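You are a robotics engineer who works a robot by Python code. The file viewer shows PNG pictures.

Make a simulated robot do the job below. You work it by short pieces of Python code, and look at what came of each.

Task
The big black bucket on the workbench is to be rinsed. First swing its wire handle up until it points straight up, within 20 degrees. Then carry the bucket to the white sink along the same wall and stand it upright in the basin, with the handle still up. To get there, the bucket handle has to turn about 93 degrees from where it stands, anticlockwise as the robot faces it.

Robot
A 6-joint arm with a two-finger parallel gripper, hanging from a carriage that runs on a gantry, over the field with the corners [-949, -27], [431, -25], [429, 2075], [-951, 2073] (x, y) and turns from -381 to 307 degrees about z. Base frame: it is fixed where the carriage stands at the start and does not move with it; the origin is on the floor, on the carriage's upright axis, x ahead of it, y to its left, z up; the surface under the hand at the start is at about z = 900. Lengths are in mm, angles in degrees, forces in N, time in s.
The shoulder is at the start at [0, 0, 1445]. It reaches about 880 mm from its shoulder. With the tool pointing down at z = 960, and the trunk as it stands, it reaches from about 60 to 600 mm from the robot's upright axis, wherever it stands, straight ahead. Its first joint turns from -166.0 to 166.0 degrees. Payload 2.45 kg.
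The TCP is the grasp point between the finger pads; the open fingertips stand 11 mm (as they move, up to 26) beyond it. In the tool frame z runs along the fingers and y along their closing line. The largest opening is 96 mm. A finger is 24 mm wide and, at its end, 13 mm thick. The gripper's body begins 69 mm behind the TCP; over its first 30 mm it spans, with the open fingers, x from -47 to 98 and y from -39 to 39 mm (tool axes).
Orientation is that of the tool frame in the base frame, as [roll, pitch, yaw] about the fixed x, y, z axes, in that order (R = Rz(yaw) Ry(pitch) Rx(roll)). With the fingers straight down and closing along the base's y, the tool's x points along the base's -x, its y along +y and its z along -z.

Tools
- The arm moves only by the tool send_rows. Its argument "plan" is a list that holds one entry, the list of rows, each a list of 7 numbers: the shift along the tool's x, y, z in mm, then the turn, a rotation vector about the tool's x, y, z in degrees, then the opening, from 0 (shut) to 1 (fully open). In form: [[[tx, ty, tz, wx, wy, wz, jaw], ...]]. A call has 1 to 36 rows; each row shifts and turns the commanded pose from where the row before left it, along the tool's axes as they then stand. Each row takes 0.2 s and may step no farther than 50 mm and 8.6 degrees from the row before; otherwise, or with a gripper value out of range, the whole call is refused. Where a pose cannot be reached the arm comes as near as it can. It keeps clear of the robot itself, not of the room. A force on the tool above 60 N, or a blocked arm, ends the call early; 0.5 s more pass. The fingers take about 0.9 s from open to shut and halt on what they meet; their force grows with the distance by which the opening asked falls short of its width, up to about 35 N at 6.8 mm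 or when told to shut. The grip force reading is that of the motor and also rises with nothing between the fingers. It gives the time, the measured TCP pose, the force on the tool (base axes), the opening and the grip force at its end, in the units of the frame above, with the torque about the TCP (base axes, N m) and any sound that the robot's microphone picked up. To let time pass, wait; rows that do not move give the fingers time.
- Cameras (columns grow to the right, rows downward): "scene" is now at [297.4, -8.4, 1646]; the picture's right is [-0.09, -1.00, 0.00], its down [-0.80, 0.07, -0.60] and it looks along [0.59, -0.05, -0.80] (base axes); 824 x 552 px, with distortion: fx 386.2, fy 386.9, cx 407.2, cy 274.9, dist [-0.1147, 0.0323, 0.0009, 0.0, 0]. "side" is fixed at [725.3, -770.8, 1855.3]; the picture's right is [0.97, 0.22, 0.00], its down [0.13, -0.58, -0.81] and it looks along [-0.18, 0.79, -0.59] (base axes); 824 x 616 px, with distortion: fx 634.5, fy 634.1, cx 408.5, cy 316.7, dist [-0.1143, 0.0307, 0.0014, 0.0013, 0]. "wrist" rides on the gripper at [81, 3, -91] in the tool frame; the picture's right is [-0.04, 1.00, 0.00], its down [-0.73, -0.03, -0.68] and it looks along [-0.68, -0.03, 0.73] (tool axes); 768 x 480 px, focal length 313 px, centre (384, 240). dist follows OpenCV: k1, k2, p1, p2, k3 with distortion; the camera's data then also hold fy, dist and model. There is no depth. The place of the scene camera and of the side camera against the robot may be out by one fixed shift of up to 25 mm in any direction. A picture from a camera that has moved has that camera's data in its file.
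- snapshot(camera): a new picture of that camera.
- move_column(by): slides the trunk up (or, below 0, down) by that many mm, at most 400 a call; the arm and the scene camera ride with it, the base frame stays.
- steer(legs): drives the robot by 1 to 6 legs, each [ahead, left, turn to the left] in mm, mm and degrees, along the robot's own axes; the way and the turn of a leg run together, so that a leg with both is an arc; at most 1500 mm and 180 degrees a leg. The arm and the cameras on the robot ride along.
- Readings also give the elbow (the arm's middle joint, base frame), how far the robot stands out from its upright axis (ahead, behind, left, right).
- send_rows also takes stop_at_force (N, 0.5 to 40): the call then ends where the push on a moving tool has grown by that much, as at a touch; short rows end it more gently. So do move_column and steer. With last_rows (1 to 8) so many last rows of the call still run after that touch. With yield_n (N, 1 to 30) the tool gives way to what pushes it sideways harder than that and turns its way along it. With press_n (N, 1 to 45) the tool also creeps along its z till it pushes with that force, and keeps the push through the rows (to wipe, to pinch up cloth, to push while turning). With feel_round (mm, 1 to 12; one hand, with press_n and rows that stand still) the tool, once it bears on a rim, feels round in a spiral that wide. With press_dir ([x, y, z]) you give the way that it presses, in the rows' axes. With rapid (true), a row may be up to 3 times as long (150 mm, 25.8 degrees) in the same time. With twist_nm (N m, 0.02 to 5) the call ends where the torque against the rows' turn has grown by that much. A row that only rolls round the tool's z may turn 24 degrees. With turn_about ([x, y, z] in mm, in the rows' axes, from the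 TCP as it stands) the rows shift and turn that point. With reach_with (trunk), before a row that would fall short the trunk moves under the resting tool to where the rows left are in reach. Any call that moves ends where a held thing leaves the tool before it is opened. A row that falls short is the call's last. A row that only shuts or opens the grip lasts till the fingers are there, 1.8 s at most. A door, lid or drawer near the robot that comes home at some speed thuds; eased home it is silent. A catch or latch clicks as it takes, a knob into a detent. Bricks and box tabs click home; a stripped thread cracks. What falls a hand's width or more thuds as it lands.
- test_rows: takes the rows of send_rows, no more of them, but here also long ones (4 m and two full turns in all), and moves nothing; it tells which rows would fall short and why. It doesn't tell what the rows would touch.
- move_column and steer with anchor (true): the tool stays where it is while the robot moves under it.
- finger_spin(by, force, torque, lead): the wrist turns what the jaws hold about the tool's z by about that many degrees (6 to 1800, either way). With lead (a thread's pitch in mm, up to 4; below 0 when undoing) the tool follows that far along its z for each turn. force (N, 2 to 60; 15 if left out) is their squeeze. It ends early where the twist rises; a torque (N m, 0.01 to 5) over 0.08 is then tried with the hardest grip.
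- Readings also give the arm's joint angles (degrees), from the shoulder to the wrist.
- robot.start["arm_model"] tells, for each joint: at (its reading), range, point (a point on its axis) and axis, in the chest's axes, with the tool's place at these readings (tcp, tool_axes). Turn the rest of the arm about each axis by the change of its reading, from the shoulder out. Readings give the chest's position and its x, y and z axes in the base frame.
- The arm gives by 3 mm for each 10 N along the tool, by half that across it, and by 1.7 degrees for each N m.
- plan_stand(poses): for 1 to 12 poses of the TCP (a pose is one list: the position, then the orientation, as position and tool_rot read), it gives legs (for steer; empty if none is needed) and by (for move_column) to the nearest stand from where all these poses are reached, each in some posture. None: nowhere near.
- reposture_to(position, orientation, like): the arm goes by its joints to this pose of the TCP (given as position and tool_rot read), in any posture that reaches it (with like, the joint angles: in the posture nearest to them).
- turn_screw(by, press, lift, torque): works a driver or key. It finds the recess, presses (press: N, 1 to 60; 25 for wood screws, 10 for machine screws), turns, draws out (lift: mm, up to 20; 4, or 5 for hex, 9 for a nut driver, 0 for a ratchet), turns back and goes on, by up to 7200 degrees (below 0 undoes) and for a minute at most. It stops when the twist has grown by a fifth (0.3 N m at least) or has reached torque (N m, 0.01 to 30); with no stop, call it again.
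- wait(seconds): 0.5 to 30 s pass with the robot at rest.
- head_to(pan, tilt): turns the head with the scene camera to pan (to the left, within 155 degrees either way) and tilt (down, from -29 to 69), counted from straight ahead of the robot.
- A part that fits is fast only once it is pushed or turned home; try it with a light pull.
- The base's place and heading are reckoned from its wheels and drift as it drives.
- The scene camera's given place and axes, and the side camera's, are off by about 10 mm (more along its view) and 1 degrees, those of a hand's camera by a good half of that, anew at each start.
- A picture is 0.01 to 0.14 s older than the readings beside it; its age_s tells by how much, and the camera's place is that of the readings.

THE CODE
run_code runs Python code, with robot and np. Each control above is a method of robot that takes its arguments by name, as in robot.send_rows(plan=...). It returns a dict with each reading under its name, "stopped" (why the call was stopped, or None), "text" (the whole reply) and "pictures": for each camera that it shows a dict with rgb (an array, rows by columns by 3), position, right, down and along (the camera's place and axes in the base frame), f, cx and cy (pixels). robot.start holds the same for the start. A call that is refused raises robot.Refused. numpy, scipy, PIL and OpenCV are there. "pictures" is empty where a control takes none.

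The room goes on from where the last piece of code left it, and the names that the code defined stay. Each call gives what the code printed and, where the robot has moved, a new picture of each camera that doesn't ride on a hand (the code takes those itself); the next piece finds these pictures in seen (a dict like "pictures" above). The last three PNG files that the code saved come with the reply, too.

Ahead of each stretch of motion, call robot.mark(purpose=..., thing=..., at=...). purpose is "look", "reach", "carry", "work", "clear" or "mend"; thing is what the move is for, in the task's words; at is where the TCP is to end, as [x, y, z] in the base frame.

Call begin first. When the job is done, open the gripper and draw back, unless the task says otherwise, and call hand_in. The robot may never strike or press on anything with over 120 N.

Request:
begin()

```text
The code runs in /workdir/runs/start0.
t: 0.0
position: [451.2, 30.2, 998.8]
tool_rot: [180.0, -0.1, 180.0]
contact_force: [0.1, 0.8, 0.2]
ft_torque: [-0.03, -0.02, 0.01]
finger_gap: 96.1
gripper_force: 0.0
joint angles: [-3.8, 20.8, 0.0, 94.0, 0.0, -114.8, 3.8]
elbow: [160.2, 10.9, 1128.1]
trunk travel left (down, up): [-399.0, 203.0]
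robot x, y, heading: [-2.5, -1.5, -0.2]
stands out: [497.0, 94.0, 110.0, 117.0]
chest position: [-1.3, 0.0, 1445.0]
chest axes: [[1.0, 0.0, 0.0], [0.0, 1.0, 0.0], [0.0, 0.0, 1.0]]
head pan, tilt: [-4.9, 53.4]
at 0 s; pictures: scene, side
```

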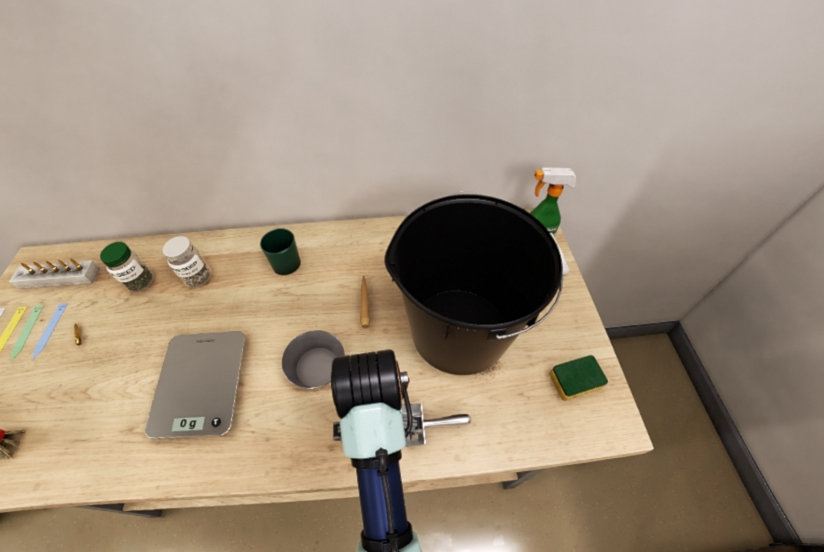

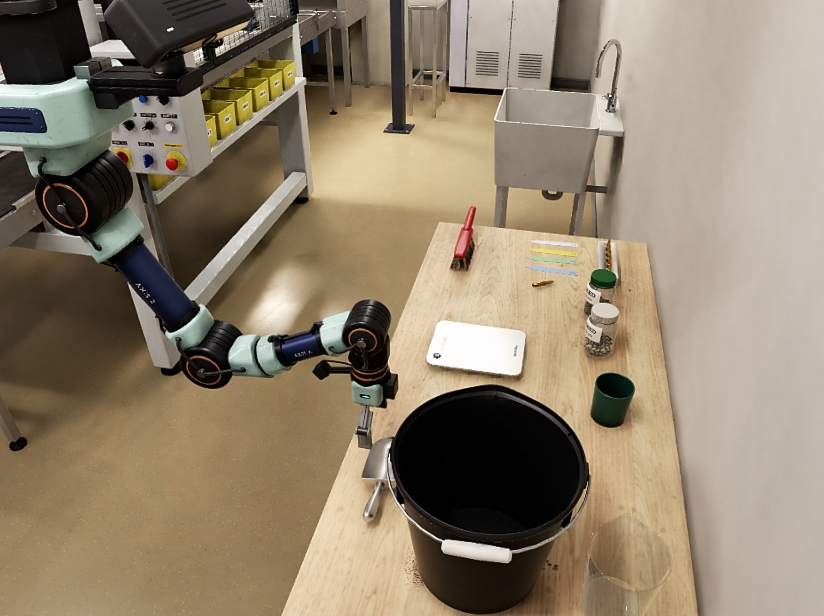

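```python
import cv2, json
from PIL import Image
print(robot.start.keys())
print(json.dumps(robot.start['arm_model'],default=lambda o:o.tolist()))
P0=robot.start['pictures']
for k,v in P0.items():
    print(k,{a:(b if a!='rgb' else b.shape) for a,b in v.items()})
def crop(p,box,s,name,gamma=1.0):
    a=p['rgb'] if isinstance(p,dict) else p
    x0,y0,x1,y1=box
    a=a[y0:y1,x0:x1]
    a=(255*(a/255.)**gamma).astype(np.uint8)
    a=cv2.resize(a,None,fx=s,fy=s,interpolation=cv2.INTER_CUBIC)
    Image.fromarray(a).save(name)
crop(P0['scene'],(370,160,610,400),4,'a.png',0.6)
crop(P0['side'],(370,370,620,616),4,'b.png',0.6)
w=robot.snapshot(camera='wrist'); print(w['text'])
W0=w['pictures']['wrist'];Image.fromarray(W0['rgb']).save('c.png')
print({a:(b if a!='rgb' else b.shape) for a,b in W0.items()})
```

```text
dict_keys(['stopped', 'text', 't', 'position', 'tool_rot', 'contact_force', 'ft_torque', 'finger_gap', 'gripper_force', 'joint angles', 'elbow', 'trunk travel left (down, up)', 'robot x, y, heading', 'stands out', 'chest position', 'chest axes', 'head pan, tilt', 'pictures', 'arm_model'])
{"at": [-3.8, 20.79, 0.0, 93.96, 0.0, -114.75, 3.8], "range": [[-164.0, 164.0], [-66.0, 124.0], [0.0, 0.0], [2.0, 147.0], [-164.0, 164.0], [-115.0, 55.0], [-172.0, 172.0]], "point": [[0.0, 0.0, 100.9], [0.0, 0.0, 0.0], [37.6, 2.5, -99.3], [159.4, 10.6, -318.0], [262.8, 17.4, -310.4], [450.1, 29.9, -223.8], [450.1, 29.9, -293.8]], "axis": [[0.0, 0.0, -1.0], [0.0663, -0.9978, 0.0], [0.0, 0.0, 0.0], [0.0663, -0.9978, 0.0], [0.9061, 0.0602, 0.4187], [0.0662, -0.9978, 0.0], [0.0, 0.0, -1.0]], "slides": [false, false, false, false, false, false, false], "tcp": [450.1, 29.9, -445.4], "tool_axes": [[-1.0, 0.0001, 0.0], [0.0001, 1.0, 0.0], [0.0, 0.0, -1.0]]}
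scene {'position': array([ 297.4,   -8.4, 1646. ]), 'right': array([-0.0859, -0.9963,  0.    ]), 'down': array([-0.7993,  0.0689, -0.5969]), 'along': array([ 0.5947, -0.0513, -0.8023]), 'f': 386.2, 'cx': 407.2, 'cy': 274.9, 'fy': 386.9, 'dist': array([-0.1147,  0.0323,  0.0009,  0.    ,  0.    ]), 'model': 'radial', 'age_s': 0.036, 'rgb': (552, 824, 3)}
wrist {'position': array([ 370.2,   33. , 1091.4]), 'right': array([4.020e-02, 9.992e-01, 4.000e-04]), 'down': array([ 0.7333, -0.0297,  0.6793]), 'along': array([ 0.6787, -0.027 , -0.734 ]), 'f': 313.4, 'cx': 384.0, 'cy': 240.0, 'age_s': 0.03, 'rgb': (480, 768, 3)}
side {'position': array([ 725.3, -770.8, 1855.3]), 'right': array([0.9745, 0.2242, 0.    ]), 'down': array([ 0.1324, -0.5754, -0.8071]), 'along': array([-0.181 ,  0.7866, -0.5904]), 'f': 634.5, 'cx': 408.5, 'cy': 316.7, 'fy': 634.1, 'dist': array([-0.1143,  0.0307,  0.0014,  0.0013,  0.    ]), 'model': 'radial', 'age_s': 0.028, 'rgb': (616, 824, 3)}
taken
{'position': array([ 370.2,   33. , 1091.4]), 'right': array([4.020e-02, 9.992e-01, 4.000e-04]), 'down': array([ 0.7333, -0.0297,  0.6793]), 'along': array([ 0.6787, -0.027 , -0.734 ]), 'f': 313.4, 'cx': 384.0, 'cy': 240.0, 'age_s': 0.03, 'rgb': (480, 768, 3)}
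at 0 s; pictures: a.png, b.png, c.png
```

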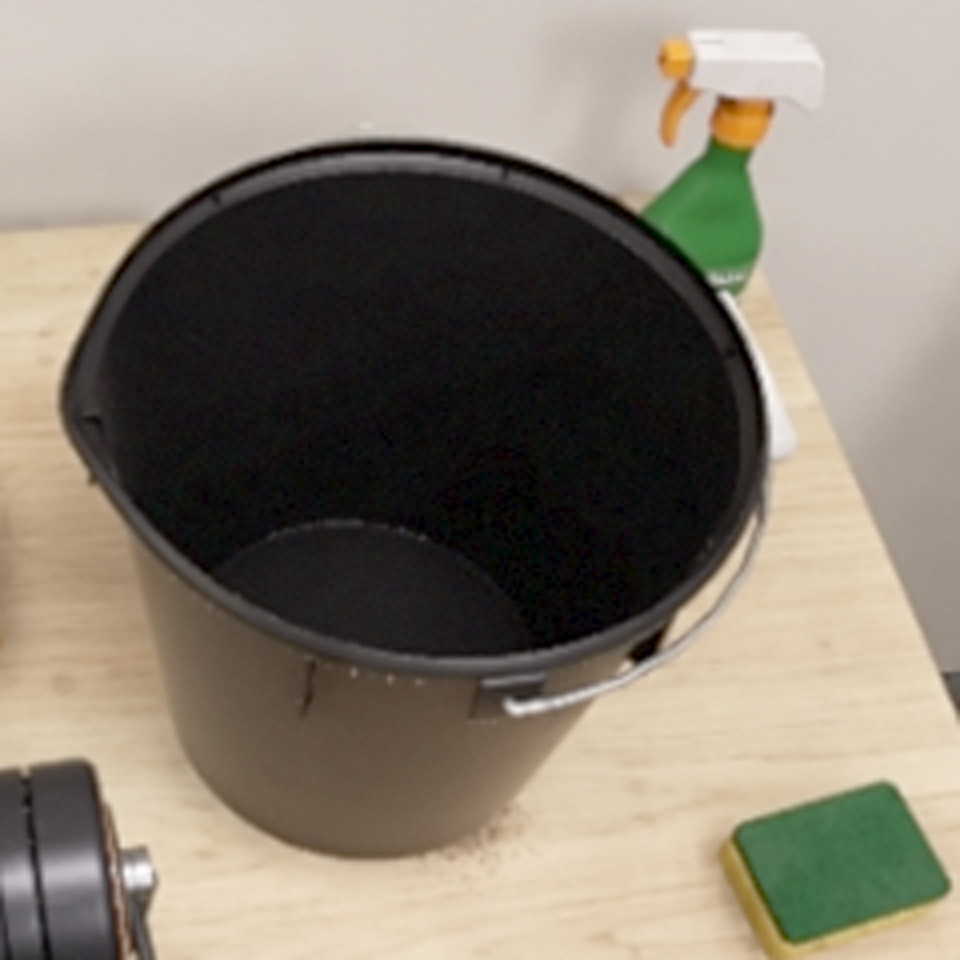

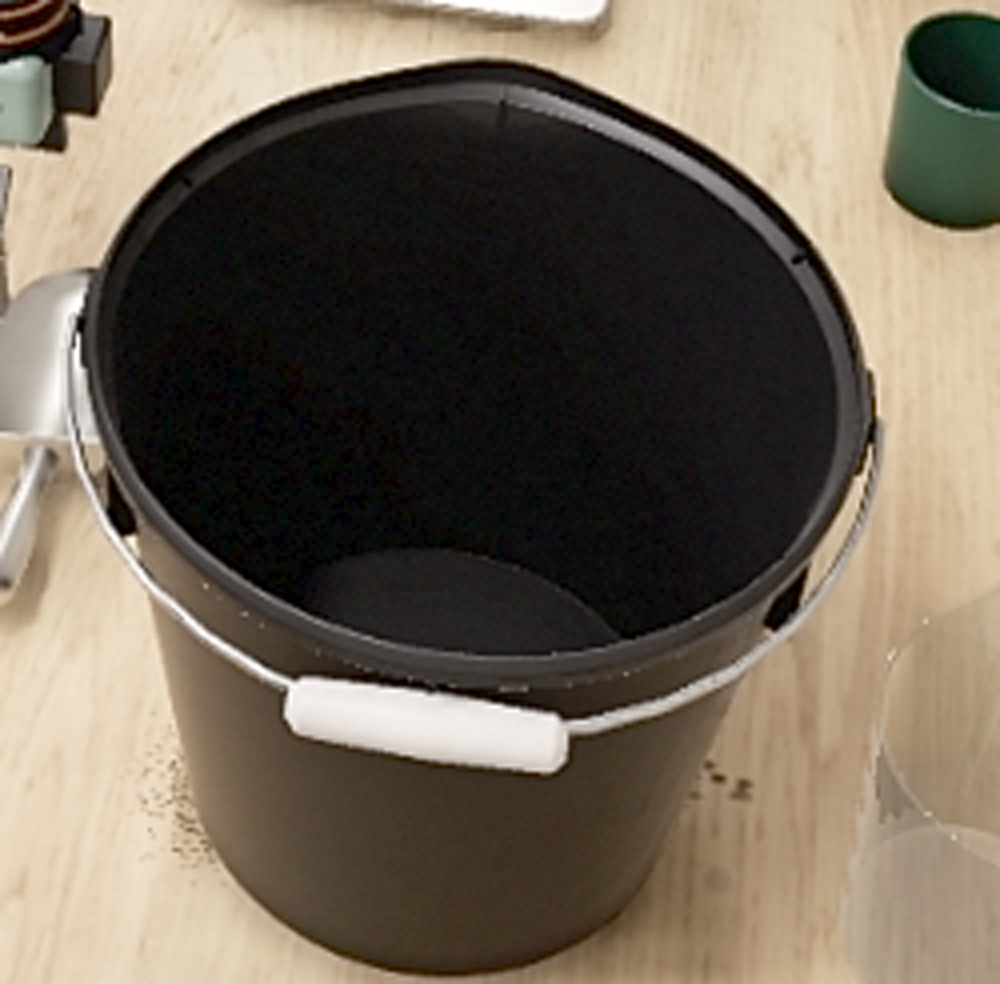

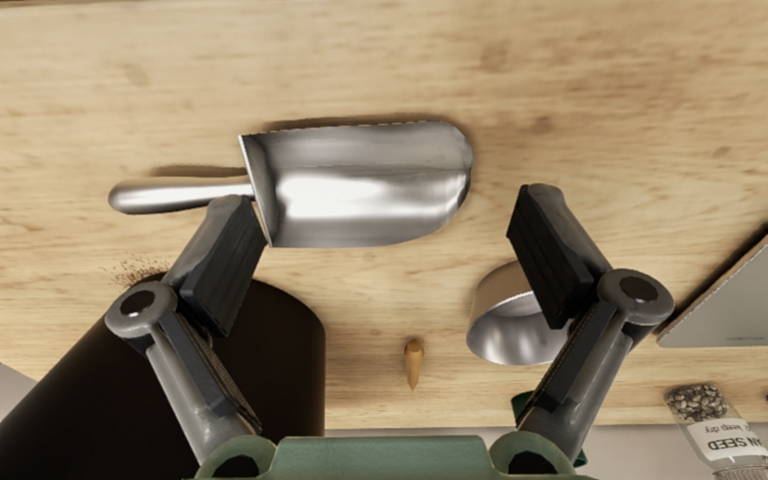

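```python
from scipy.optimize import least_squares
from scipy.spatial.transform import Rotation as Rot
np.set_printoptions(precision=1,suppress=True)
def KD(p):
    K=np.array([[p['f'],0,p['cx']],[0,p.get('fy',p['f']),p['cy']],[0,0,1.]])
    return K,np.array(p.get('dist',np.zeros(5)),float)
def RC(p): return np.array([p['right'],p['down'],p['along']]).T
def ray(p,u,v):
    K,D=KD(p)
    x=cv2.undistortPointsIter(np.array([[[u,v]]],float),K,D,None,None,(3,100,1e-9))[0,0]
    d=RC(p)@np.array([x[0],x[1],1]);return np.array(p['position'],float),d/np.linalg.norm(d)
def proj(p,X):
    K,D=KD(p);X=np.atleast_2d(np.array(X,float))
    c=(X-p['position'])@RC(p)
    return cv2.projectPoints(c,np.zeros(3),np.zeros(3),K,D)[0][:,0]
def onz(p,u,v,z):
    o,d=ray(p,u,v);return o+d*(z-o[2])/d[2]
def tri(*obs):
    A=np.zeros((3,3));b=np.zeros(3);rs=[ray(*o) for o in obs]
    for o,d in rs:
        M=np.eye(3)-np.outer(d,d);A+=M;b+=M@o
    X=np.linalg.solve(A,b)
    return X,[round(float(np.linalg.norm(np.cross(X-o,d))),1) for o,d in rs]
S=P0['scene'];D=P0['side']
sa=lambda x,y:(370+(x+.5)/4-.5,160+(y+.5)/4-.5)
sb=lambda x,y:(370+(x+.5)/4-.5,370+(y+.5)/4-.5)
print('near pivot',tri((S,*sa(512,707)),(D,*sb(78,325))))
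print('spout',tri((S,*sa(62,405)),(D,*sb(500,60))))
print('grip near end',tri((S,*sa(778,452)),(D,*sb(290,703))))
print('grip far end',tri((S,*sa(715,297)),(D,*sb(566,742))))
print('scoop end',tri((S,470,419),(D,367,520),(W0,108,197)))
print('dibber',tri((S,364,276),(W0,413,391)))
print('table corner',tri((S,21,247),(D,646,242)))
print('scale',tri((S,244,332),(D,523,377)), tri((S,147,436),(D,438,321)))
print('brass',tri((S,78,334),(D,542,283)))
print('cup rim',tri((S,277,240),(D,615,386)))
for q in [(653,449),(560,232),(21,247),(0,511),(380,493)]: print(q,onz(S,*q,900))
for q in [(439,222),(646,242),(283,614),(700,614)]: print(q,onz(D,*q,900))
crop(D,(470,20,660,250),5,'a.png',0.9)
crop(D,(540,470,720,616),5,'b.png',0.9)
```

```text
near pivot (array([ 551.2, -160.5, 1144.1]), [4.6, 4.6])
spout (array([ 688.3,   -4.7, 1165.2]), [3.4, 3.4])
grip near end (array([ 657.3, -299.8, 1142.2]), [4.1, 4.1])
grip far end (array([ 744.5, -298.2, 1144.7]), [5.6, 5.6])
scoop end (array([ 491.6, -141.1,  927.3]), [0.4, 14.9, 14.5])
dibber (array([855.6,  52.3, 900.6]), [4.6, 4.6])
table corner (array([1057.9, 1040.8,  895.6]), [8.9, 8.9])
scale (array([731.7, 322.7, 902.1]), [8.1, 8.1]) (array([509. , 474.7, 914. ]), [6.1, 6.1])
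brass (array([753.1, 727.3, 900.2]), [6.8, 6.8])
cup rim (array([920.4, 245.7, 983.6]), [4.4, 4.4])
(653, 449) [ 402.3 -484.7  900. ]
(560, 232) [ 957.9 -476.5  900. ]
(21, 247) [1043.  1020.7  900. ]
(0, 511) [393. 711. 900.]
(380, 493) [384.5  31.5 900. ]
(439, 222) [ 412.2 1027.3  900. ]
(646, 242) [1061.9 1050.6  900. ]
(283, 614) [ 417.2 -318.7  900. ]
(700, 614) [1066.1 -177.4  900. ]
at 0 s; pictures: a.png, b.png
```

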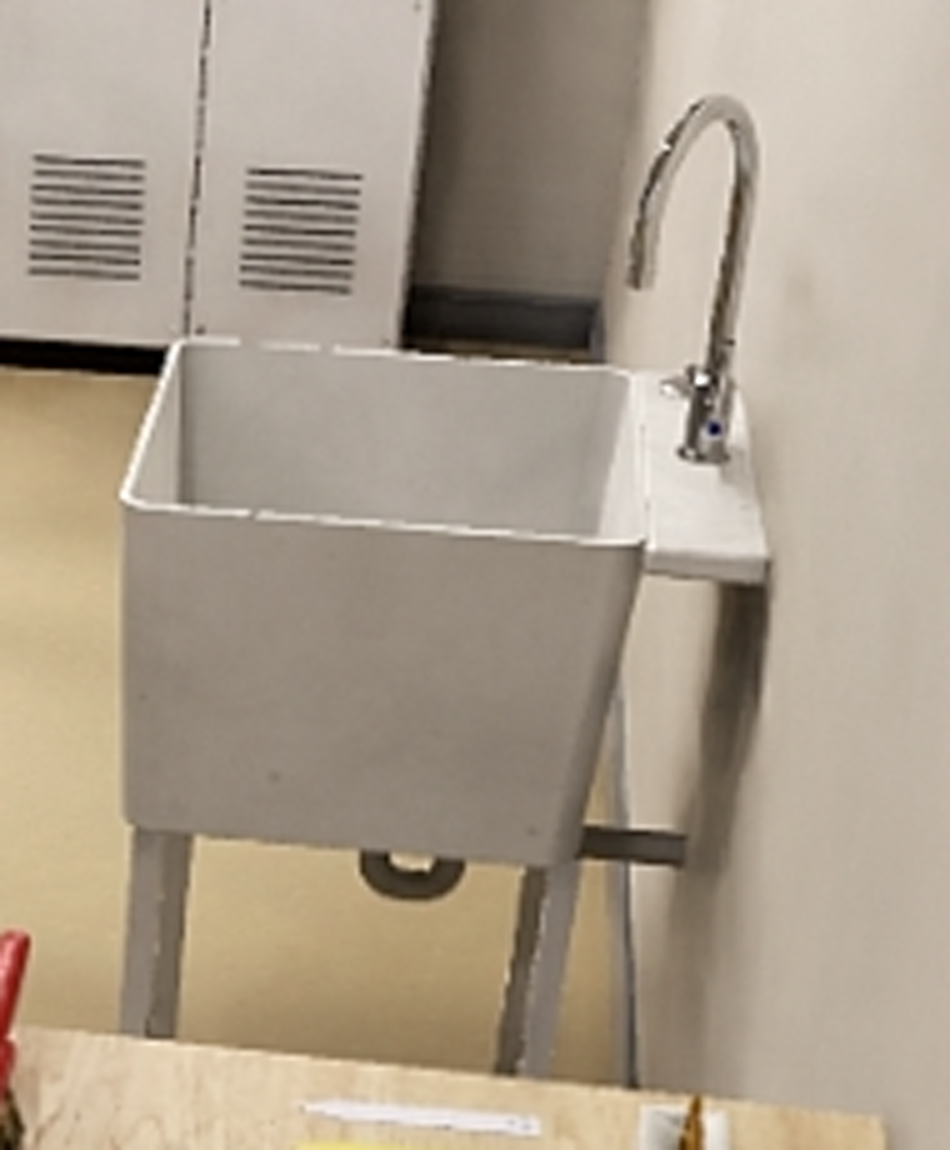

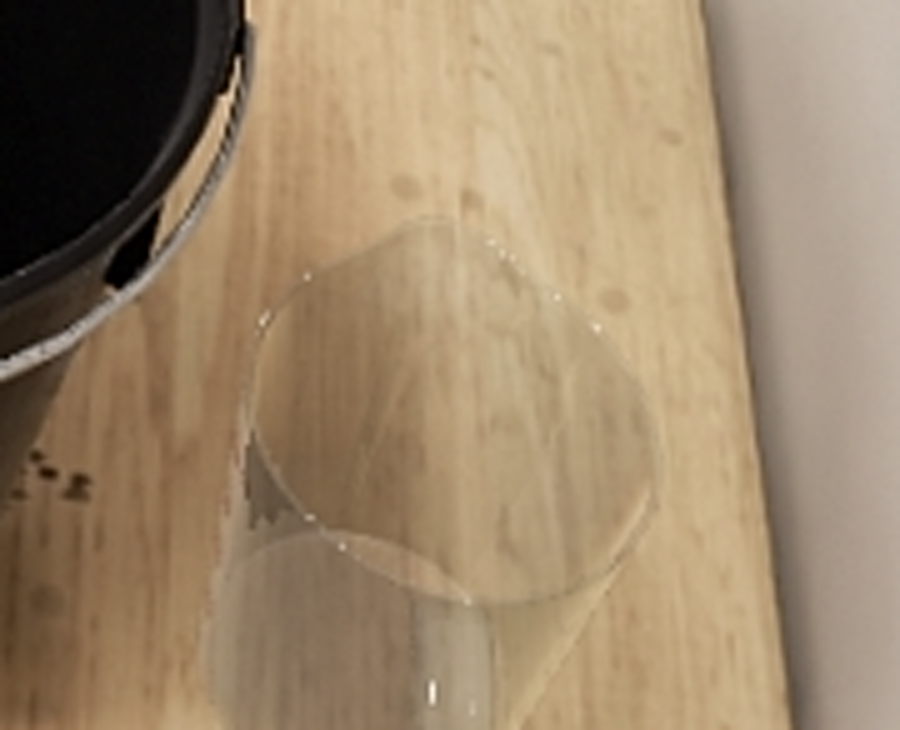

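```python
def fitc(P):
    P=np.array(P)[:,:2]
    r=least_squares(lambda q:np.linalg.norm(P-q[:2],axis=1)-q[2],[*P.mean(0),100])
    return r.x,np.abs(r.fun).max()
rimS=[sa(*q) for q in [(150,228),(215,177),(300,147),(400,138),(500,150),(600,186),(680,243),(740,320),(765,400),(765,470)]]
rimD=[sb(*q) for q in [(88,310),(110,235),(160,170),(240,118),(700,135),(780,195),(840,275),(868,370)]]
baseS=[sa(*q) for q in [(190,760),(230,808),(290,843),(370,858),(440,846),(490,818)]]
baseD=[sb(*q) for q in [(230,880),(290,935),(370,966),(450,974),(540,958),(610,918)]]
for z in [1150,1155,1160,1165,1170]:
    print(z,fitc([onz(S,*q,z) for q in rimS]),fitc([onz(D,*q,z) for q in rimD]))
print(fitc([onz(S,*q,902) for q in baseS]),fitc([onz(D,*q,902) for q in baseD]))
print(fitc([onz(W0,*q,902) for q in [(325,335),(318,317),(300,301),(275,287),(250,279),(165,273),(135,284)]]))
for z in [1135,1140,1145]:
    print(z,'S piv',onz(S,*sa(512,707),z),'D piv',onz(D,*sb(78,325),z),onz(D,*sb(880,420),z),'grip',onz(D,*sb(290,703),z),onz(D,*sb(566,742),z),onz(S,*sa(778,450),z))
for z in [850,875,900,925]:
    sc=lambda x,y:(470+(x+.5)/5-.5,20+(y+.5)/5-.5)
    print(z,[onz(D,*sc(*q),z) for q in [(120,502),(175,340),(635,372),(645,545),(768,558),(703,457)]])
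```

```text
1150 (array([ 705.7, -161.8,  142.7]), np.float64(1.196194805120001)) (array([ 699. , -133.3,  142.6]), np.float64(1.6820746928798656))
1155 (array([ 701.6, -160.2,  141.2]), np.float64(1.1841363910593259)) (array([ 699.2, -137.9,  141.6]), np.float64(1.670150144059562))
1160 (array([ 697.5, -158.7,  139.8]), np.float64(1.1720779738993201)) (array([ 699.4, -142.4,  140.6]), np.float64(1.6582256077773252))
1165 (array([ 693.4, -157.2,  138.4]), np.float64(1.1600195615789346)) (array([ 699.6, -146.9,  139.6]), np.float64(1.6463010804836813))
1170 (array([ 689.3, -155.6,  136.9]), np.float64(1.1479611424985592)) (array([ 699.8, -151.4,  138.6]), np.float64(1.63437654497028))
(array([ 692.7, -155.4,  103.9]), np.float64(0.29192768760857746)) (array([ 698. , -142.3,  107.4]), np.float64(1.0643568758772517))
(array([ 681.3, -152.3,  106.2]), np.float64(0.9547306076601245))
1135 S piv [ 551.4 -165.2 1135. ] D piv [ 552.5 -149.3 1135. ] [ 847.4 -130.4 1135. ] grip [ 659.9 -292.2 1135. ] [ 749.2 -287.4 1135. ] [ 659.3 -305.8 1135. ]
1140 S piv [ 548.9 -163.7 1140. ] D piv [ 553.7 -153.6 1140. ] [ 846.5 -134.8 1140. ] grip [ 660.3 -295.5 1140. ] [ 749.  -290.7 1140. ] [ 655.8 -302.9 1140. ]
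1145 S piv [ 546.4 -162.2 1145. ] D piv [ 554.9 -157.9 1145. ] [ 845.7 -139.3 1145. ] grip [ 660.8 -298.8 1145. ] [ 748.9 -294.1 1145. ] [ 652.2 -300.  1145. ]
850 [array([ 455.5, 2211.3,  850. ]), array([ 452.3, 2770.4,  850. ]), array([ 950.2, 2791.2,  850. ]), array([ 948. , 2221.6,  850. ]), array([1061. , 2218.3,  850. ]), array([1012.1, 2509.2,  850. ])]
875 [array([ 462.2, 2137.1,  875. ]), array([ 459.1, 2682.3,  875. ]), array([ 944.6, 2702.6,  875. ]), array([ 942.5, 2147.2,  875. ]), array([1052.7, 2144. ,  875. ]), array([1005. , 2427.7,  875. ])]
900 [array([ 468.9, 2063. ,  900. ]), array([ 465.9, 2594.3,  900. ]), array([ 939., 2614.,  900.]), array([ 936.9, 2072.8,  900. ]), array([1044.3, 2069.6,  900. ]), array([ 997.9, 2346.1,  900. ])]
925 [array([ 475.6, 1988.8,  925. ]), array([ 472.6, 2506.2,  925. ]), array([ 933.4, 2525.5,  925. ]), array([ 931.4, 1998.4,  925. ]), array([1036. , 1995.3,  925. ]), array([ 990.7, 2264.5,  925. ])]
at 0 s; pictures: none, as the robot has not moved
```

```python
AM=robot.start['arm_model']
J=[0,1,3,4,5,6]
q0=np.array(AM['at'])[J];RG=np.array(AM['range'])[J];PT=np.array(AM['point'])[J];AX=np.array(AM['axis'])[J]
AX=AX/np.linalg.norm(AX,axis=1)[:,None]
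T0=np.array(AM['tcp']);R0=np.array(AM['tool_axes']).T
def rod(a,t):
    K=np.array([[0,-a[2],a[1]],[a[2],0,-a[0]],[-a[1],a[0],0]]);return np.eye(3)+np.sin(t)*K+(1-np.cos(t))*K@K
def fk(q,pts=False):
    R=np.eye(3);t=np.zeros(3);out=[]
    for i in range(6):
        out.append(R@PT[i]+t)
        Ri=rod(AX[i],np.radians(q[i]-q0[i]));ti=PT[i]-Ri@PT[i]
        t=R@ti+t;R=R@Ri
    if pts: return np.array(out)
    return R@T0+t,R@R0
def ik(p,R,qi):
    def f(q):
        a,b=fk(q);return np.r_[a-p,200*(b-R).ravel()]
    r=least_squares(f,np.clip(qi,RG[:,0]+.01,RG[:,1]-.01),bounds=(RG[:,0],RG[:,1]),max_nfev=60)
    return r.x,np.linalg.norm(r.fun)
# analytic quick check: q2,q4,q6(pitch)
L1=np.hypot(159.75,318.0);a1=np.degrees(np.arctan2(159.75,318.0))-20.79
dv=np.array([451.1-159.75,94.2]);L2=np.linalg.norm(dv);a2=np.degrees(np.arctan2(dv[0],-dv[1]))-114.75
def quick(p,R,sh):
    w=p-221.6*R[:,2]-sh;r=np.hypot(w[0],w[1]);d=np.linalg.norm(w)
    if d>L1+L2-1: return None
    g=np.degrees(np.arctan2(r,-w[2]));A=np.degrees(np.arccos((L1**2+d*d-L2**2)/(2*L1*d)));B=np.degrees(np.arccos((L2**2+d*d-L1**2)/(2*L2*d)))
    q2=g-A-a1;fa=g+B-a2;q4=fa-q2
    h=np.array([w[0],w[1],0])/r
    f=h*np.sin(np.radians(fa))-np.array([0,0,1])*np.cos(np.radians(fa))
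    return q2,q4,-np.degrees(np.arccos(f@R[:,2])),d
C=np.array([693,-153,1146.]);yaw=np.radians(3.5)
ax=np.array([np.cos(yaw),np.sin(yaw),0]);side=np.array([np.sin(yaw),-np.cos(yaw),0]);Z=np.array([0,0,1.])
def hpose(th,phi,rad=165,al=0):
    th=np.radians(th);phi=np.radians(phi)
    e=side*np.cos(th)+Z*np.sin(th)
    z=-e*np.cos(phi)+ax*np.sin(phi);x=-ax*np.cos(phi)-e*np.sin(phi)
    return C+e*rad+ax*al,np.array([x,np.cross(z,x),z]).T
for phi in [0,10,20,25,30,35,40,45,50,60]:
    res=[]
    for cx in range(0,431,20):
      for cy in [-20,0]:
        for sz in range(1245,1649,20):
            sh=np.array([cx,cy,sz]);m=1e9
            for th in [-3,10,25,40,55,70,90]:
                k=quick(*hpose(th,phi),sh)
                if k is None: m=-99;break
                m=min(m,k[2]+115,147-k[1],(L1+L2-k[3])/2)
            res.append((round(float(m),1),cx,cy,sz))
    res.sort(reverse=True);print(phi,res[:3],[r for r in res if r[2]==0][:1])
```

```text
0 [(-48.4, 420, -20, 1245), (-48.7, 420, -20, 1265), (-49.2, 420, -20, 1285)] [(-50.2, 420, 0, 1245)]
10 [(-49.5, 420, -20, 1245), (-49.7, 420, -20, 1265), (-50.1, 420, -20, 1285)] [(-50.8, 420, 0, 1245)]
20 [(-43.2, 240, -20, 1245), (-44.6, 260, -20, 1305), (-45.4, 260, -20, 1285)] [(-47.1, 280, 0, 1285)]
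25 [(-37.2, 220, -20, 1265), (-37.6, 220, -20, 1245), (-38.9, 240, -20, 1305)] [(-39.6, 240, 0, 1245)]
30 [(-30.7, 200, -20, 1285), (-31.4, 200, -20, 1265), (-31.8, 220, -20, 1325)] [(-33.4, 220, 0, 1265)]
35 [(-22.7, 160, -20, 1245), (-23.5, 320, -20, 1485), (-23.6, 180, -20, 1305)] [(-24.9, 180, 0, 1245)]
40 [(-11.0, 380, -20, 1545), (-12.1, 340, -20, 1525), (-12.5, 400, -20, 1545)] [(-16.7, 400, 0, 1525)]
45 [(-1.2, 340, -20, 1545), (-2.2, 300, -20, 1525), (-4.0, 320, -20, 1525)] [(-5.3, 340, 0, 1525)]
50 [(4.2, 280, -20, 1525), (4.0, 260, -20, 1505), (2.7, 300, -20, 1525)] [(2.5, 280, 0, 1505)]
60 [(15.0, 200, -20, 1465), (14.9, 180, -20, 1445), (14.2, 160, -20, 1425)] [(13.3, 220, 0, 1465)]
at 0 s; pictures: none, as the robot has not moved
```

```python
def clear_bucket(pts):
    m=1e9
    for a,b in [(pts[1],pts[2]),(pts[2],pts[4])]:
        for s in np.linspace(0,1,15):
            p=a+(b-a)*s;r=np.linalg.norm(p[:2]-C[:2])
            m=min(m,np.hypot(max(r-152,0),max(p[2]-1165,0)))
    return m
for phi,sh in [(52,(260,-20,1510)),(55,(230,-20,1490)),(55,(230,0,1490)),(55,(180,-20,1445))]:
    sh=np.array(sh);q=np.array([60,30,60,-90,-100,0.]);print(phi,sh)
    for th in [-3,10,25,40,55,70,90]:
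        p,R=hpose(th,phi,al=-8);q,e=ik(p-sh,R,q);pts=fk(q,True)+sh
        print(' ',th,q,round(e,1),'elbow',pts[2],round(clear_bucket(pts)))
crop(D,(300,290,420,470),6,'a.png',0.6)
crop(W0,(150,150,620,360),3,'b.png',0.6)
crop(D,(420,510,540,580),9,'c.png',0.5)
```

```text
52 [ 260  -20 1510]
  -3 [  14.5   32.3    2.  -164.   -84.5  -75.6] 375.7 elbow [ 473.1  -75.1 1230.4] 0
  10 [  15.2   35.     2.  -164.   -78.7  -94.5] 395.7 elbow [ 484.9  -81.1 1241. ] 0
  25 [  15.5   38.4    2.  -164.   -70.2 -118.1] 412.5 elbow [ 499.5  -86.2 1255.3] 0
  40 [  15.6   43.     2.  -164.   -56.8 -143.2] 422.5 elbow [ 518.3  -92.  1276. ] 0
  55 [  28.    79.7    2.  -156.    55.  -172. ] 336.6 elbow [ 573.3 -186.5 1482.6] 248
  70 [  22.2   81.7    2.  -164.    55.  -172. ] 351.2 elbow [ 589.1 -154.6 1495. ] 266
  90 [  16.1   82.3    2.  -164.    55.  -172. ] 382.0 elbow [ 601.8 -118.5 1498.8] 272
55 [ 230  -20 1490]
  -3 [  14.8   36.3    2.  -164.   -78.4  -79.3] 363.5 elbow [ 461.1  -81.1 1226.3] 0
  10 [  15.5   39.5    2.  -164.   -71.8  -98.1] 382.4 elbow [ 473.9  -87.8 1239.8] 0
  25 [  16.    43.9    2.  -164.   -60.7 -122. ] 397.9 elbow [ 491.1  -94.9 1260.1] 0
  40 [  33.3   78.8    2.  -140.6   55.  -172. ] 301.2 elbow [ 526.2 -214.4 1456.8] 224
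  55 [  27.5   82.5    2.  -154.2   55.  -172. ] 317.1 elbow [ 545.7 -184.  1480.1] 255
  70 [  21.5   84.7    2.  -164.    55.  -172. ] 331.7 elbow [ 561.1 -150.4 1493.9] 277
  90 [  15.6   85.5    2.  -164.    55.  -172. ] 363.0 elbow [ 572.6 -115.8 1498.6] 285
55 [ 230    0 1490]
  -3 [  16.9   37.4    2.  -164.   -76.6  -79.4] 368.2 elbow [ 463.3  -71.  1230.8] 0
  10 [  17.7   40.7    2.  -164.   -69.3  -98.8] 386.0 elbow [ 476.2  -78.5 1245.4] 0
  25 [  18.4   46.     2.  -164.   -55.  -124.6] 399.9 elbow [ 495.5  -88.5 1270.2] 0
  40 [  34.9   79.     2.  -140.6   55.  -172. ] 297.4 elbow [ 520.6 -202.9 1458.5] 224
  55 [  29.2   82.7    2.  -154.3   55.  -172. ] 313.5 elbow [ 540.6 -173.5 1481.4] 257
  70 [  23.3   84.9    2.  -164.    55.  -172. ] 328.7 elbow [ 556.7 -141.  1495. ] 278
  90 [  17.6   85.7    2.  -164.    55.  -172. ] 361.3 elbow [ 569.1 -107.6 1499.8] 287
55 [ 180  -20 1445]
  -3 [  42.    19.    77.8  -89.5   55.  -171. ] 137.0 elbow [ 291.1 -120.  1122.1] 93
  10 [  41.5   19.4   84.6  -98.5   55.  -172. ] 142.5 elbow [ 293.8 -120.7 1123.2] 89
  25 [  39.7   18.8   93.9 -110.1   55.  -172. ] 149.6 elbow [ 294.6 -115.  1121.7] 86
  40 [  36.3   17.3  103.6 -122.7   55.  -172. ] 157.2 elbow [ 292.8 -102.9 1117.8] 95
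  55 [  31.    14.7  113.1 -137.4   55.  -172. ] 164.4 elbow [ 287.3  -84.5 1111.9] 105
  70 [  23.3   11.2  121.4 -154.9   55.  -172. ] 169.4 elbow [ 276.3  -61.4 1104.9] 116
  90 [  16.5    7.4  127.9 -164.    55.  -172. ] 181.8 elbow [ 258.4  -43.1 1098.6] 133
at 0 s; pictures: a.png, b.png, c.png
```

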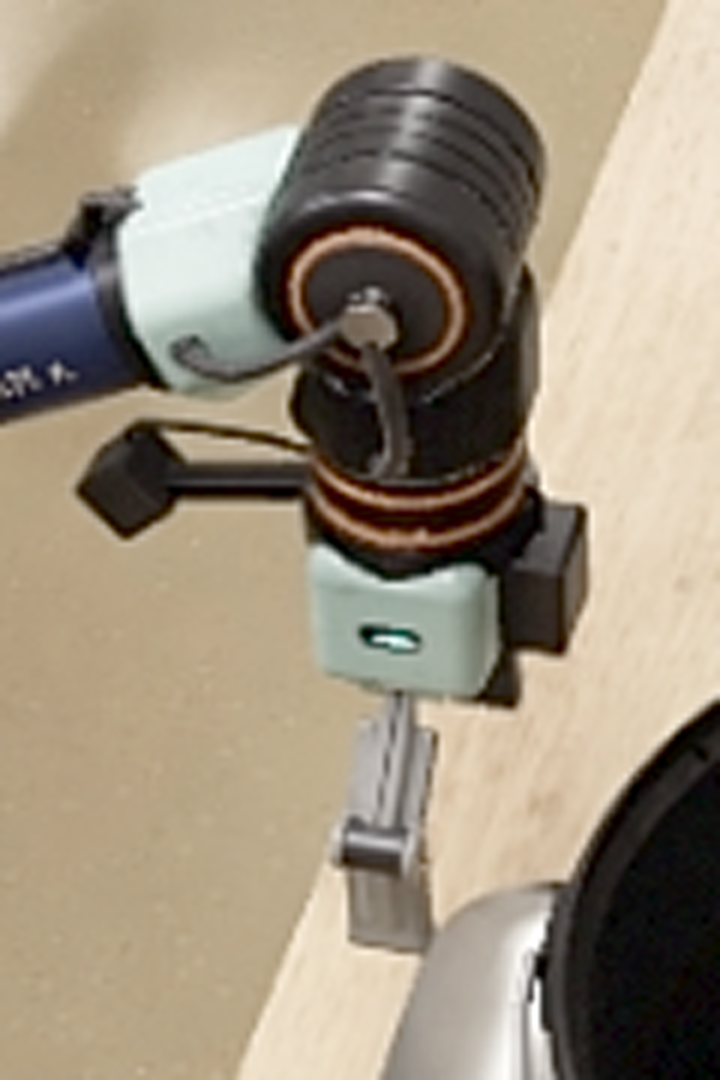

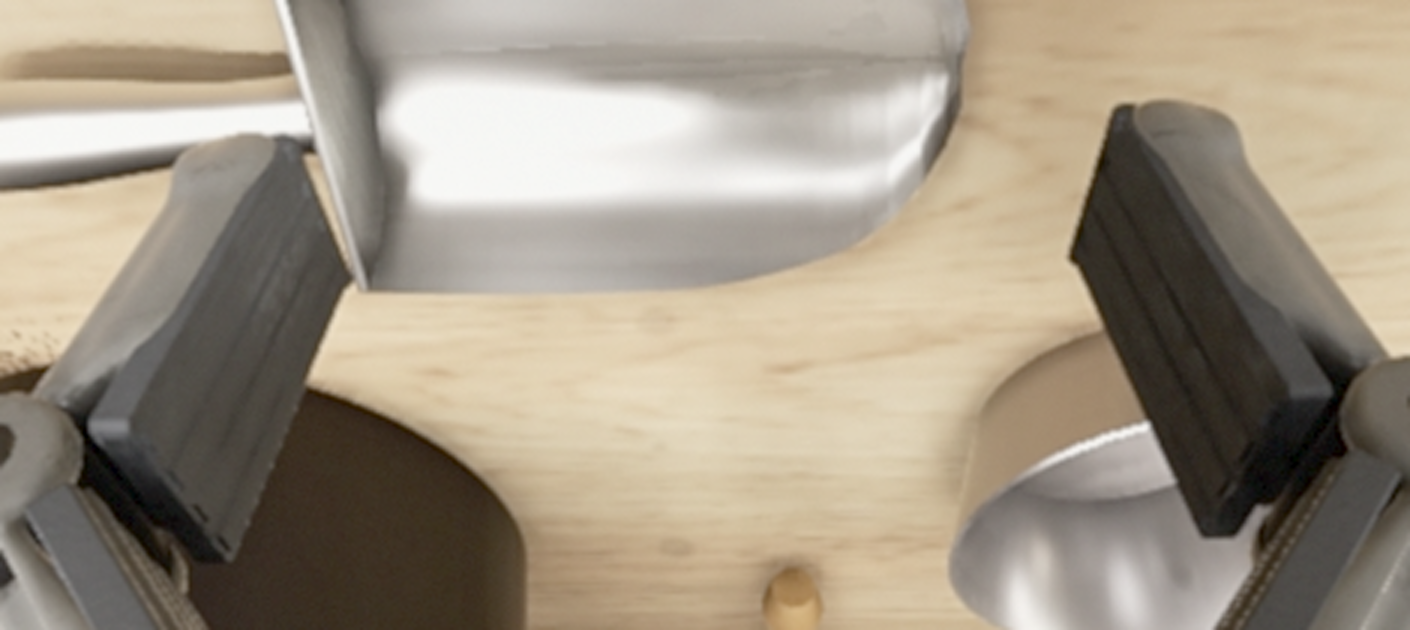

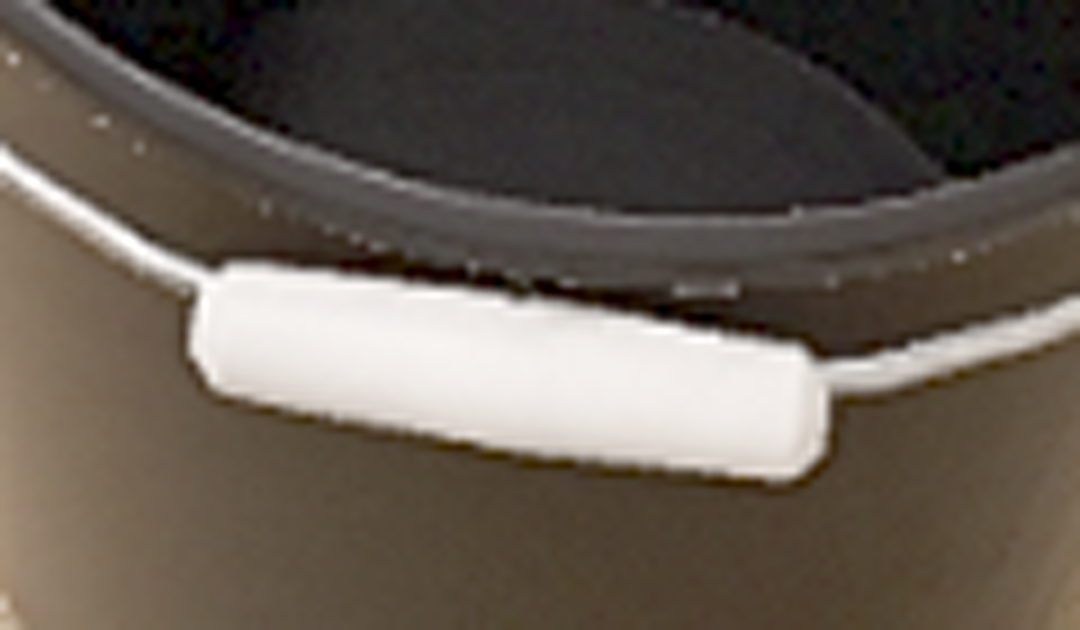

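```python
for phi,sh in [(50,(280,-20,1520)),(55,(230,-20,1490))]:
    sh=np.array(sh);q=np.array([60,30,60,90,-100,0.]);print(phi,sh)
    for th in [-3,10,25,40,55,70,90]:
        p,R=hpose(th,phi,al=-8);q,e=ik(p-sh,R,q);pts=fk(q,True)+sh
        print(' ',th,q,round(e,1),'elbow',pts[2],round(clear_bucket(pts)))
def pose(r): return np.array(r['position'],float),Rot.from_euler('xyz',r['tool_rot'],degrees=True).as_matrix()
p,R=pose(robot.start)
wb=lambda x,y:(150+(x+.5)/3-.5,150+(y+.5)/3-.5)
for q,y in [((300,147),-48),((351,283),-48),((130,432),-48),((232,558),-48),((1113,108),48),((1071,258),48),((1293,398),48),((1201,534),48)]:
    o,d=ray(W0,*wb(*q));o=R.T@(o-p);d=R.T@d;print(q,o+d*(y-o[1])/d[1])
sd=lambda x,y:(300+(x+.5)/6-.5,290+(y+.5)/6-.5)
print('finger tip in side', (proj(D,[p+R@[12,-58,11],p+R@[-12,-58,11],p+R@[81,3,-91],p+R@[0,-40,-221.6]])-[300,290]+.5)*6)
print('wrist hub in scene',proj(S,[p+R@[0,-45,-221.6],p+R@[0,0,-221.6]]))
```

```text
50 [ 280  -20 1520]
  -3 [  60.5   36.    36.6   87.6 -103.9  -15.1] 0.0 elbow [ 397.  -227.  1255.2] 149
  10 [  60.3   30.1   60.7   83.6 -103.4   -8.5] 0.0 elbow [ 383.4 -201.5 1231.9] 151
  25 [  59.1   26.5   80.9   77.5 -103.8   -5.1] 0.0 elbow [ 378.  -183.7 1219.6] 155
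  40 [  56.6   24.1   98.3   70.3 -105.    -3.6] 0.0 elbow [ 377.9 -168.3 1211.6] 156
  55 [  52.4   21.9  114.    61.5 -106.9   -3.7] 0.0 elbow [ 381.2 -151.3 1205.1] 155
  70 [  45.8   19.5  127.9   50.1 -109.2   -5.8] 0.0 elbow [ 386.4 -129.3 1198.5] 151
  90 [  31.4   14.7  142.6   27.9 -110.6  -13.6] 0.0 elbow [ 387.   -85.3 1186.9] 153
55 [ 230  -20 1490]
  -3 [ 56.2  34.7  45.3  90.9 -94.9  -7.5] 0.0 elbow [ 358.7 -212.2 1219.5] 159
  10 [ 56.   31.2  63.8  84.6 -94.5  -3.6] 0.0 elbow [ 350.2 -198.  1206.3] 162
  25 [ 54.6  29.   81.3  77.  -95.3  -1.3] 0.0 elbow [ 347.8 -185.9 1198. ] 165
  40 [ 52.   27.4  96.9  68.6 -97.1  -0.3] 0.0 elbow [ 350.3 -173.8 1192.5] 167
  55 [ 47.7  26.  111.   58.9 -99.7  -0.9] 0.0 elbow [ 356.5 -158.8 1187.7] 165
  70 [  41.1   24.3  123.5   47.1 -102.7   -3.6] 0.0 elbow [ 364.9 -137.7 1182.4] 160
  90 [  27.8   20.6  136.7   26.2 -105.1  -12. ] 0.0 elbow [ 370.6  -94.2 1171.6] 158
(300, 147) [ 17.4 -48.    0.1]
(351, 283) [ -4.2 -48.   -0.8]
(130, 432) [ 19.3 -48.  -43.6]
(232, 558) [ -2.5 -48.  -42.7]
(1113, 108) [18.8 48.   0.4]
(1071, 258) [-3.9 48.  -0.4]
(1293, 398) [ 20.2  48.  -43.9]
(1201, 534) [ -1.8  48.  -42.8]
finger tip in side [[284.2 936.9]
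 [360.1 950.7]
 [107.  520.2]
 [296.8 305.5]]
wrist hub in scene [[401.1 390.2]
 [361.4 393.3]]
at 0 s; pictures: none, as the robot has not moved
```

```python
def mkrows(p,R,poses,jaws):
    rows=[]
    if np.isscalar(jaws): jaws=[jaws]*len(poses)
    for (p1,R1),j in zip(poses,jaws):
        rows.append([float(v) for v in [*(R.T@(p1-p)),*Rot.from_matrix(R.T@R1).as_rotvec(degrees=True),j]]);p,R=p1,R1
    return rows
def ease(n):
    t=np.arange(n)+.5;v=np.minimum(1,np.minimum(t,n-t)/min(3,n/2));return np.cumsum(v)/v.sum()
def line(p,R,p1,R1,n):
    rv=Rot.from_matrix(R.T@R1).as_rotvec()
    return [(p+(p1-p)*s,R@Rot.from_rotvec(rv*s).as_matrix()) for s in ease(n)]
def mx(rows):
    a=np.array(rows);return np.linalg.norm(a[:,:3],axis=1).max(),np.linalg.norm(a[:,3:6],axis=1).max()
pg,Rg=hpose(-3,50,al=-8);pre=pg-90*Rg[:,2];sh=np.array([272,-18,1515])
q1,e=ik(pre-sh,Rg,np.array([60,30,60,90,-100,0.]));print(pre,q1,e)
n=18
path=[fk(q0+(q1-q0)*s) for s in ease(n)]
for a,b in path[::2]: print(a+[0,0,1515],b[:,2]*100)
rows1=mkrows(T0,R0,path,list(1-0.45*ease(n)));print(mx(rows1))
print(robot.test_rows(plan=[rows1])['text'])
```

```text
[ 629.8 -379.8 1134.3] [  69.2   49.    12.7   80.4 -109.6  -27.4] 9.325739964910802
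[ 450.9   26.7 1067.5] [  -1.     1.4 -100. ]
[ 455.7    0.5 1053.1] [ -7.9  13.3 -98.8]
[ 457.4  -40.4 1040.1] [-13.2  33.4 -93.3]
[ 454.4  -83.3 1037.7] [-11.1  54.  -83.4]
[ 447.3 -129.6 1045.6] [ -1.4  71.9 -69.5]
[ 435.7 -181.3 1062.6] [ 15.3  83.9 -52.3]
[ 417.1 -239.6 1086.8] [ 36.5  87.1 -32.9]
[ 387.5 -304.5 1115.6] [ 58.7  79.9 -12.7]
[ 359.6 -350.3 1136.1] [72.1 69.3  0.6]
(np.float64(39.865100665955616), np.float64(9.029277654831104))
every row is in reach
at 0 s; pictures: scene, side
```

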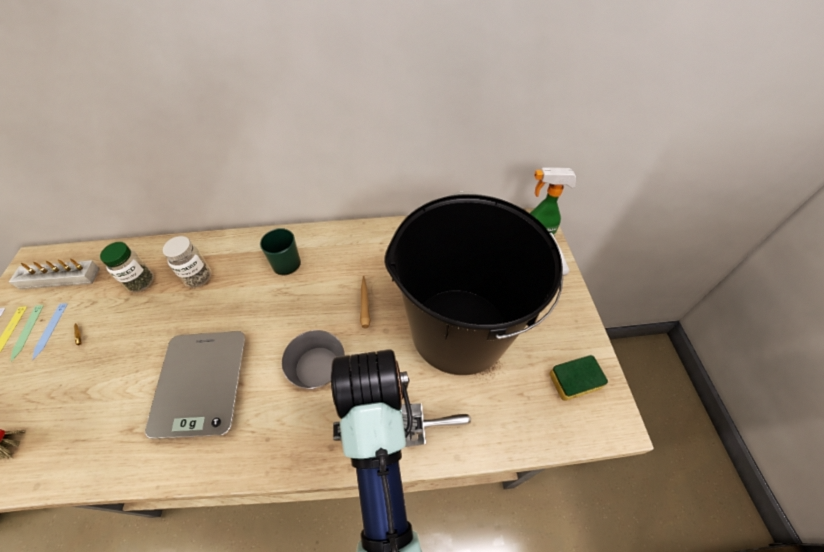

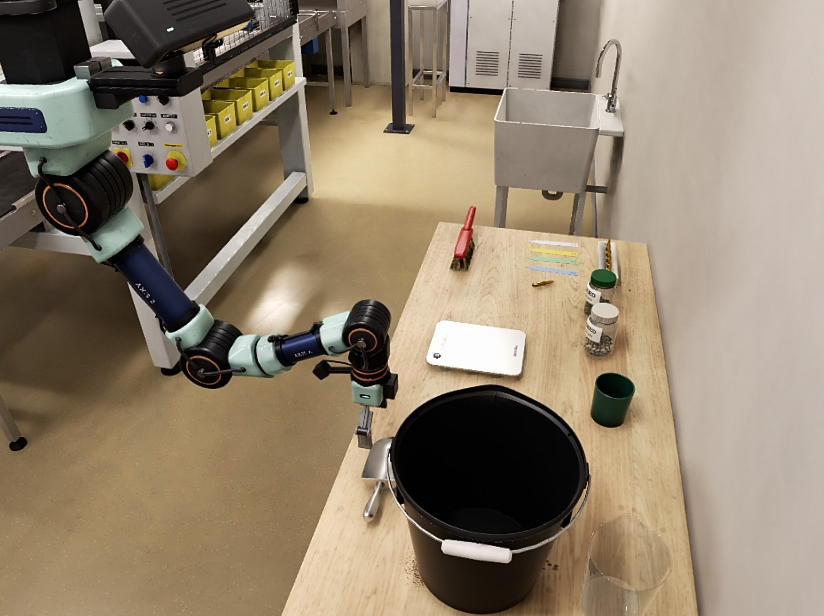

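```python
for phi,sh in [(52,(265,-18,1495)),(53,(255,-18,1490)),(54,(250,-18,1490)),(55,(245,-18,1485))]:
    sh=np.array(sh);pg,Rg=hpose(-3,phi,al=-8);pre=pg-70*Rg[:,2]
    q1,e=ik(pre-sh,Rg,np.array([60,30,60,90,-100,0.]));q2,e2=ik(pg-sh,Rg,q1)
    p,R=hpose(90,phi,al=-8);q3,e3=ik(p-sh,R,np.array([30,20,130,30,-100,0.]))
    print(phi,pre,q1,round(e,1),q2,q3,round(e3,1))
```

```text
52 [ 642.6 -364.3 1135.1] [  66.8   39.6   34.7   86.8 -108.   -13.6] 0.0 [  59.4   33.6   46.1   89.9 -101.    -7.7] [  30.7   19.2  141.5   28.4 -111.4  -11.6] 0.0
53 [ 641.8 -363.4 1135.2] [  65.9   38.5   37.8   87.8 -106.3  -11.4] 0.0 [ 58.5  33.5  47.2  90.4 -99.2  -6.7] [  30.    20.1  140.2   28.  -110.1  -11.4] 0.0
54 [ 641.1 -362.4 1135.2] [  65.6   37.5   39.7   88.4 -105.1  -10.4] 0.0 [ 58.1  33.2  47.9  90.6 -97.8  -6.4] [  29.8   19.8  139.7   27.9 -108.3  -11.7] 0.0
55 [ 640.3 -361.5 1135.3] [  65.2   36.    43.4   89.2 -103.8   -8. ] 0.0 [ 57.7  32.5  50.1  90.9 -96.3  -4.8] [  29.5   20.4  139.2   27.9 -107.4  -11.5] 0.0
at 0 s; pictures: none, as the robot has not moved
```

```python
PHI=52;sh=np.array([265,-18,1495]);pg,Rg=hpose(-3,PHI,al=-8);pre=pg-70*Rg[:,2]
q1,e=ik(pre-sh,Rg,np.array([60,30,60,90,-100,0.]))
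n=20
path=[fk(q0+(q1-q0)*s) for s in ease(n)]
rows1=mkrows(T0,R0,path,list(1-0.45*ease(n)));print(mx(rows1), min(a[2] for a,b in path)+1495, max(a[0] for a,b in path))
t=robot.test_rows(plan=[rows1])['text'];print(t)
LOG=[dict(r=robot.start,wrist=W0,scene=S,side=D)]
def snap(r):
    d=dict(r=r)
    for c in ['wrist','scene','side']: d[c]=robot.snapshot(camera=c)['pictures'][c]
    LOG.append(d);return d
if 'every row' in t:
    robot.mark(purpose='reach',thing='bucket handle',at=[float(v) for v in pg])
    r=robot.move_column(by=50);print(r['stopped'],r['position'])
    r=robot.send_rows(plan=[rows1]);print(r['text'])
    L=snap(r);Image.fromarray(L['wrist']['rgb']).save('a.png')
```

```text
(np.float64(36.69121444683563), np.float64(7.645314453876686)) 1027.2410562281702 457.55657469600686
every row is in reach
None [449.0, 30.4, 1049.7]
t: 5.8
position: [377.4, -347.4, 1134.1]
tool_rot: [88.4, -2.4, 131.7]
contact_force: [0.3, 0.1, 0.2]
ft_torque: [0.0, 0.04, -0.03]
finger_gap: 53.5
gripper_force: 0.1
joint angles: [66.8, 40.0, 0.0, 33.7, 86.4, -108.1, -14.1]
elbow: [101.4, -235.0, 1246.1]
joints allow a turn about the tool's z of: [180.0, -150.0]
trunk travel left (down, up): [-449.0, 153.0]
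robot x, y, heading: [-2.5, -1.5, -0.2]
stands out: [403.0, 94.0, 110.0, 554.0]
chest position: [-0.1, 0.3, 1495.6]
chest axes: [[1.0, 0.0, 0.0], [0.0, 1.0, 0.0001], [0.0, -0.0001, 1.0]]
head pan, tilt: [-4.9, 53.3]
at 6 s; pictures: scene, side, a.png
```

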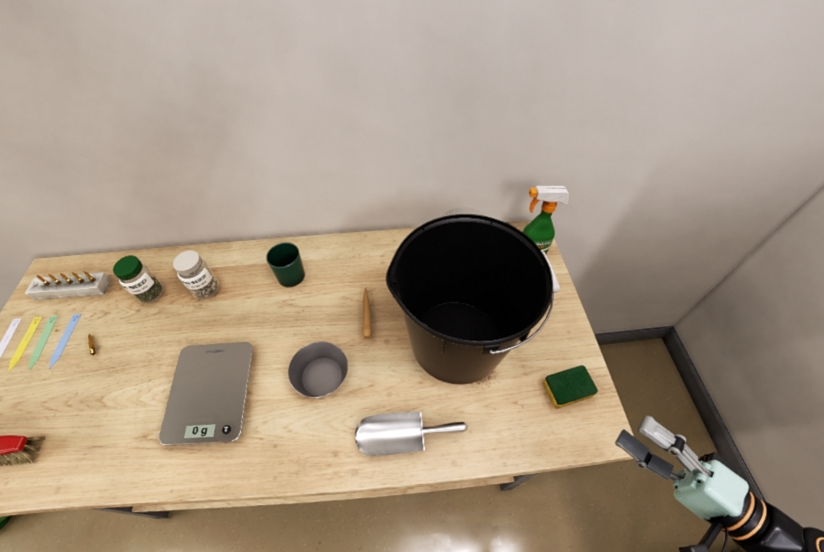

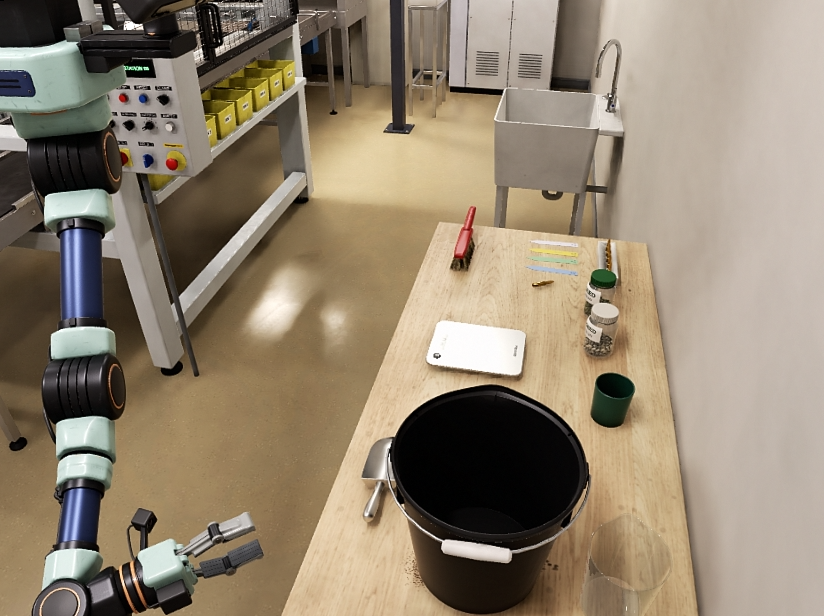

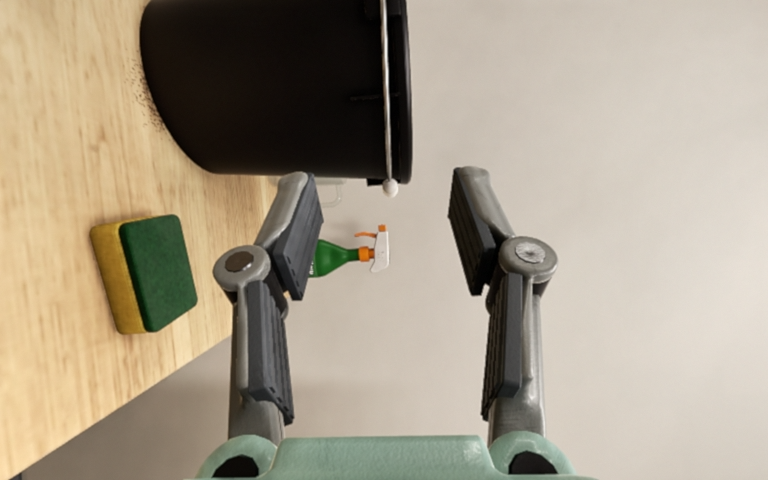

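```python
W1=L['wrist'];crop(W1,(350,140,440,210),12,'a.png',0.5)
print(W1['position'],W1['along']*100)
print('grip near end',tri((W1,390.5,188),(S,*sa(778,450)),(D,*sb(290,703))))
o,d=ray(W1,390.5,188);print(o+d*(657-o[0])/d[0])
crop(L['side'],(110,490,280,616),6,'b.png',0.7)
crop(L['scene'],(600,400,780,552),6,'c.png',0.7)
```

```text
[ 256.5 -346.6 1139.7] [99.9 -1.9 -3.3]
grip near end (array([ 656.7, -295.4, 1141.1]), [6.6, 6.8, 3.8])
[ 657.  -288.8 1140.1]
at 6 s; pictures: a.png, b.png, c.png
```

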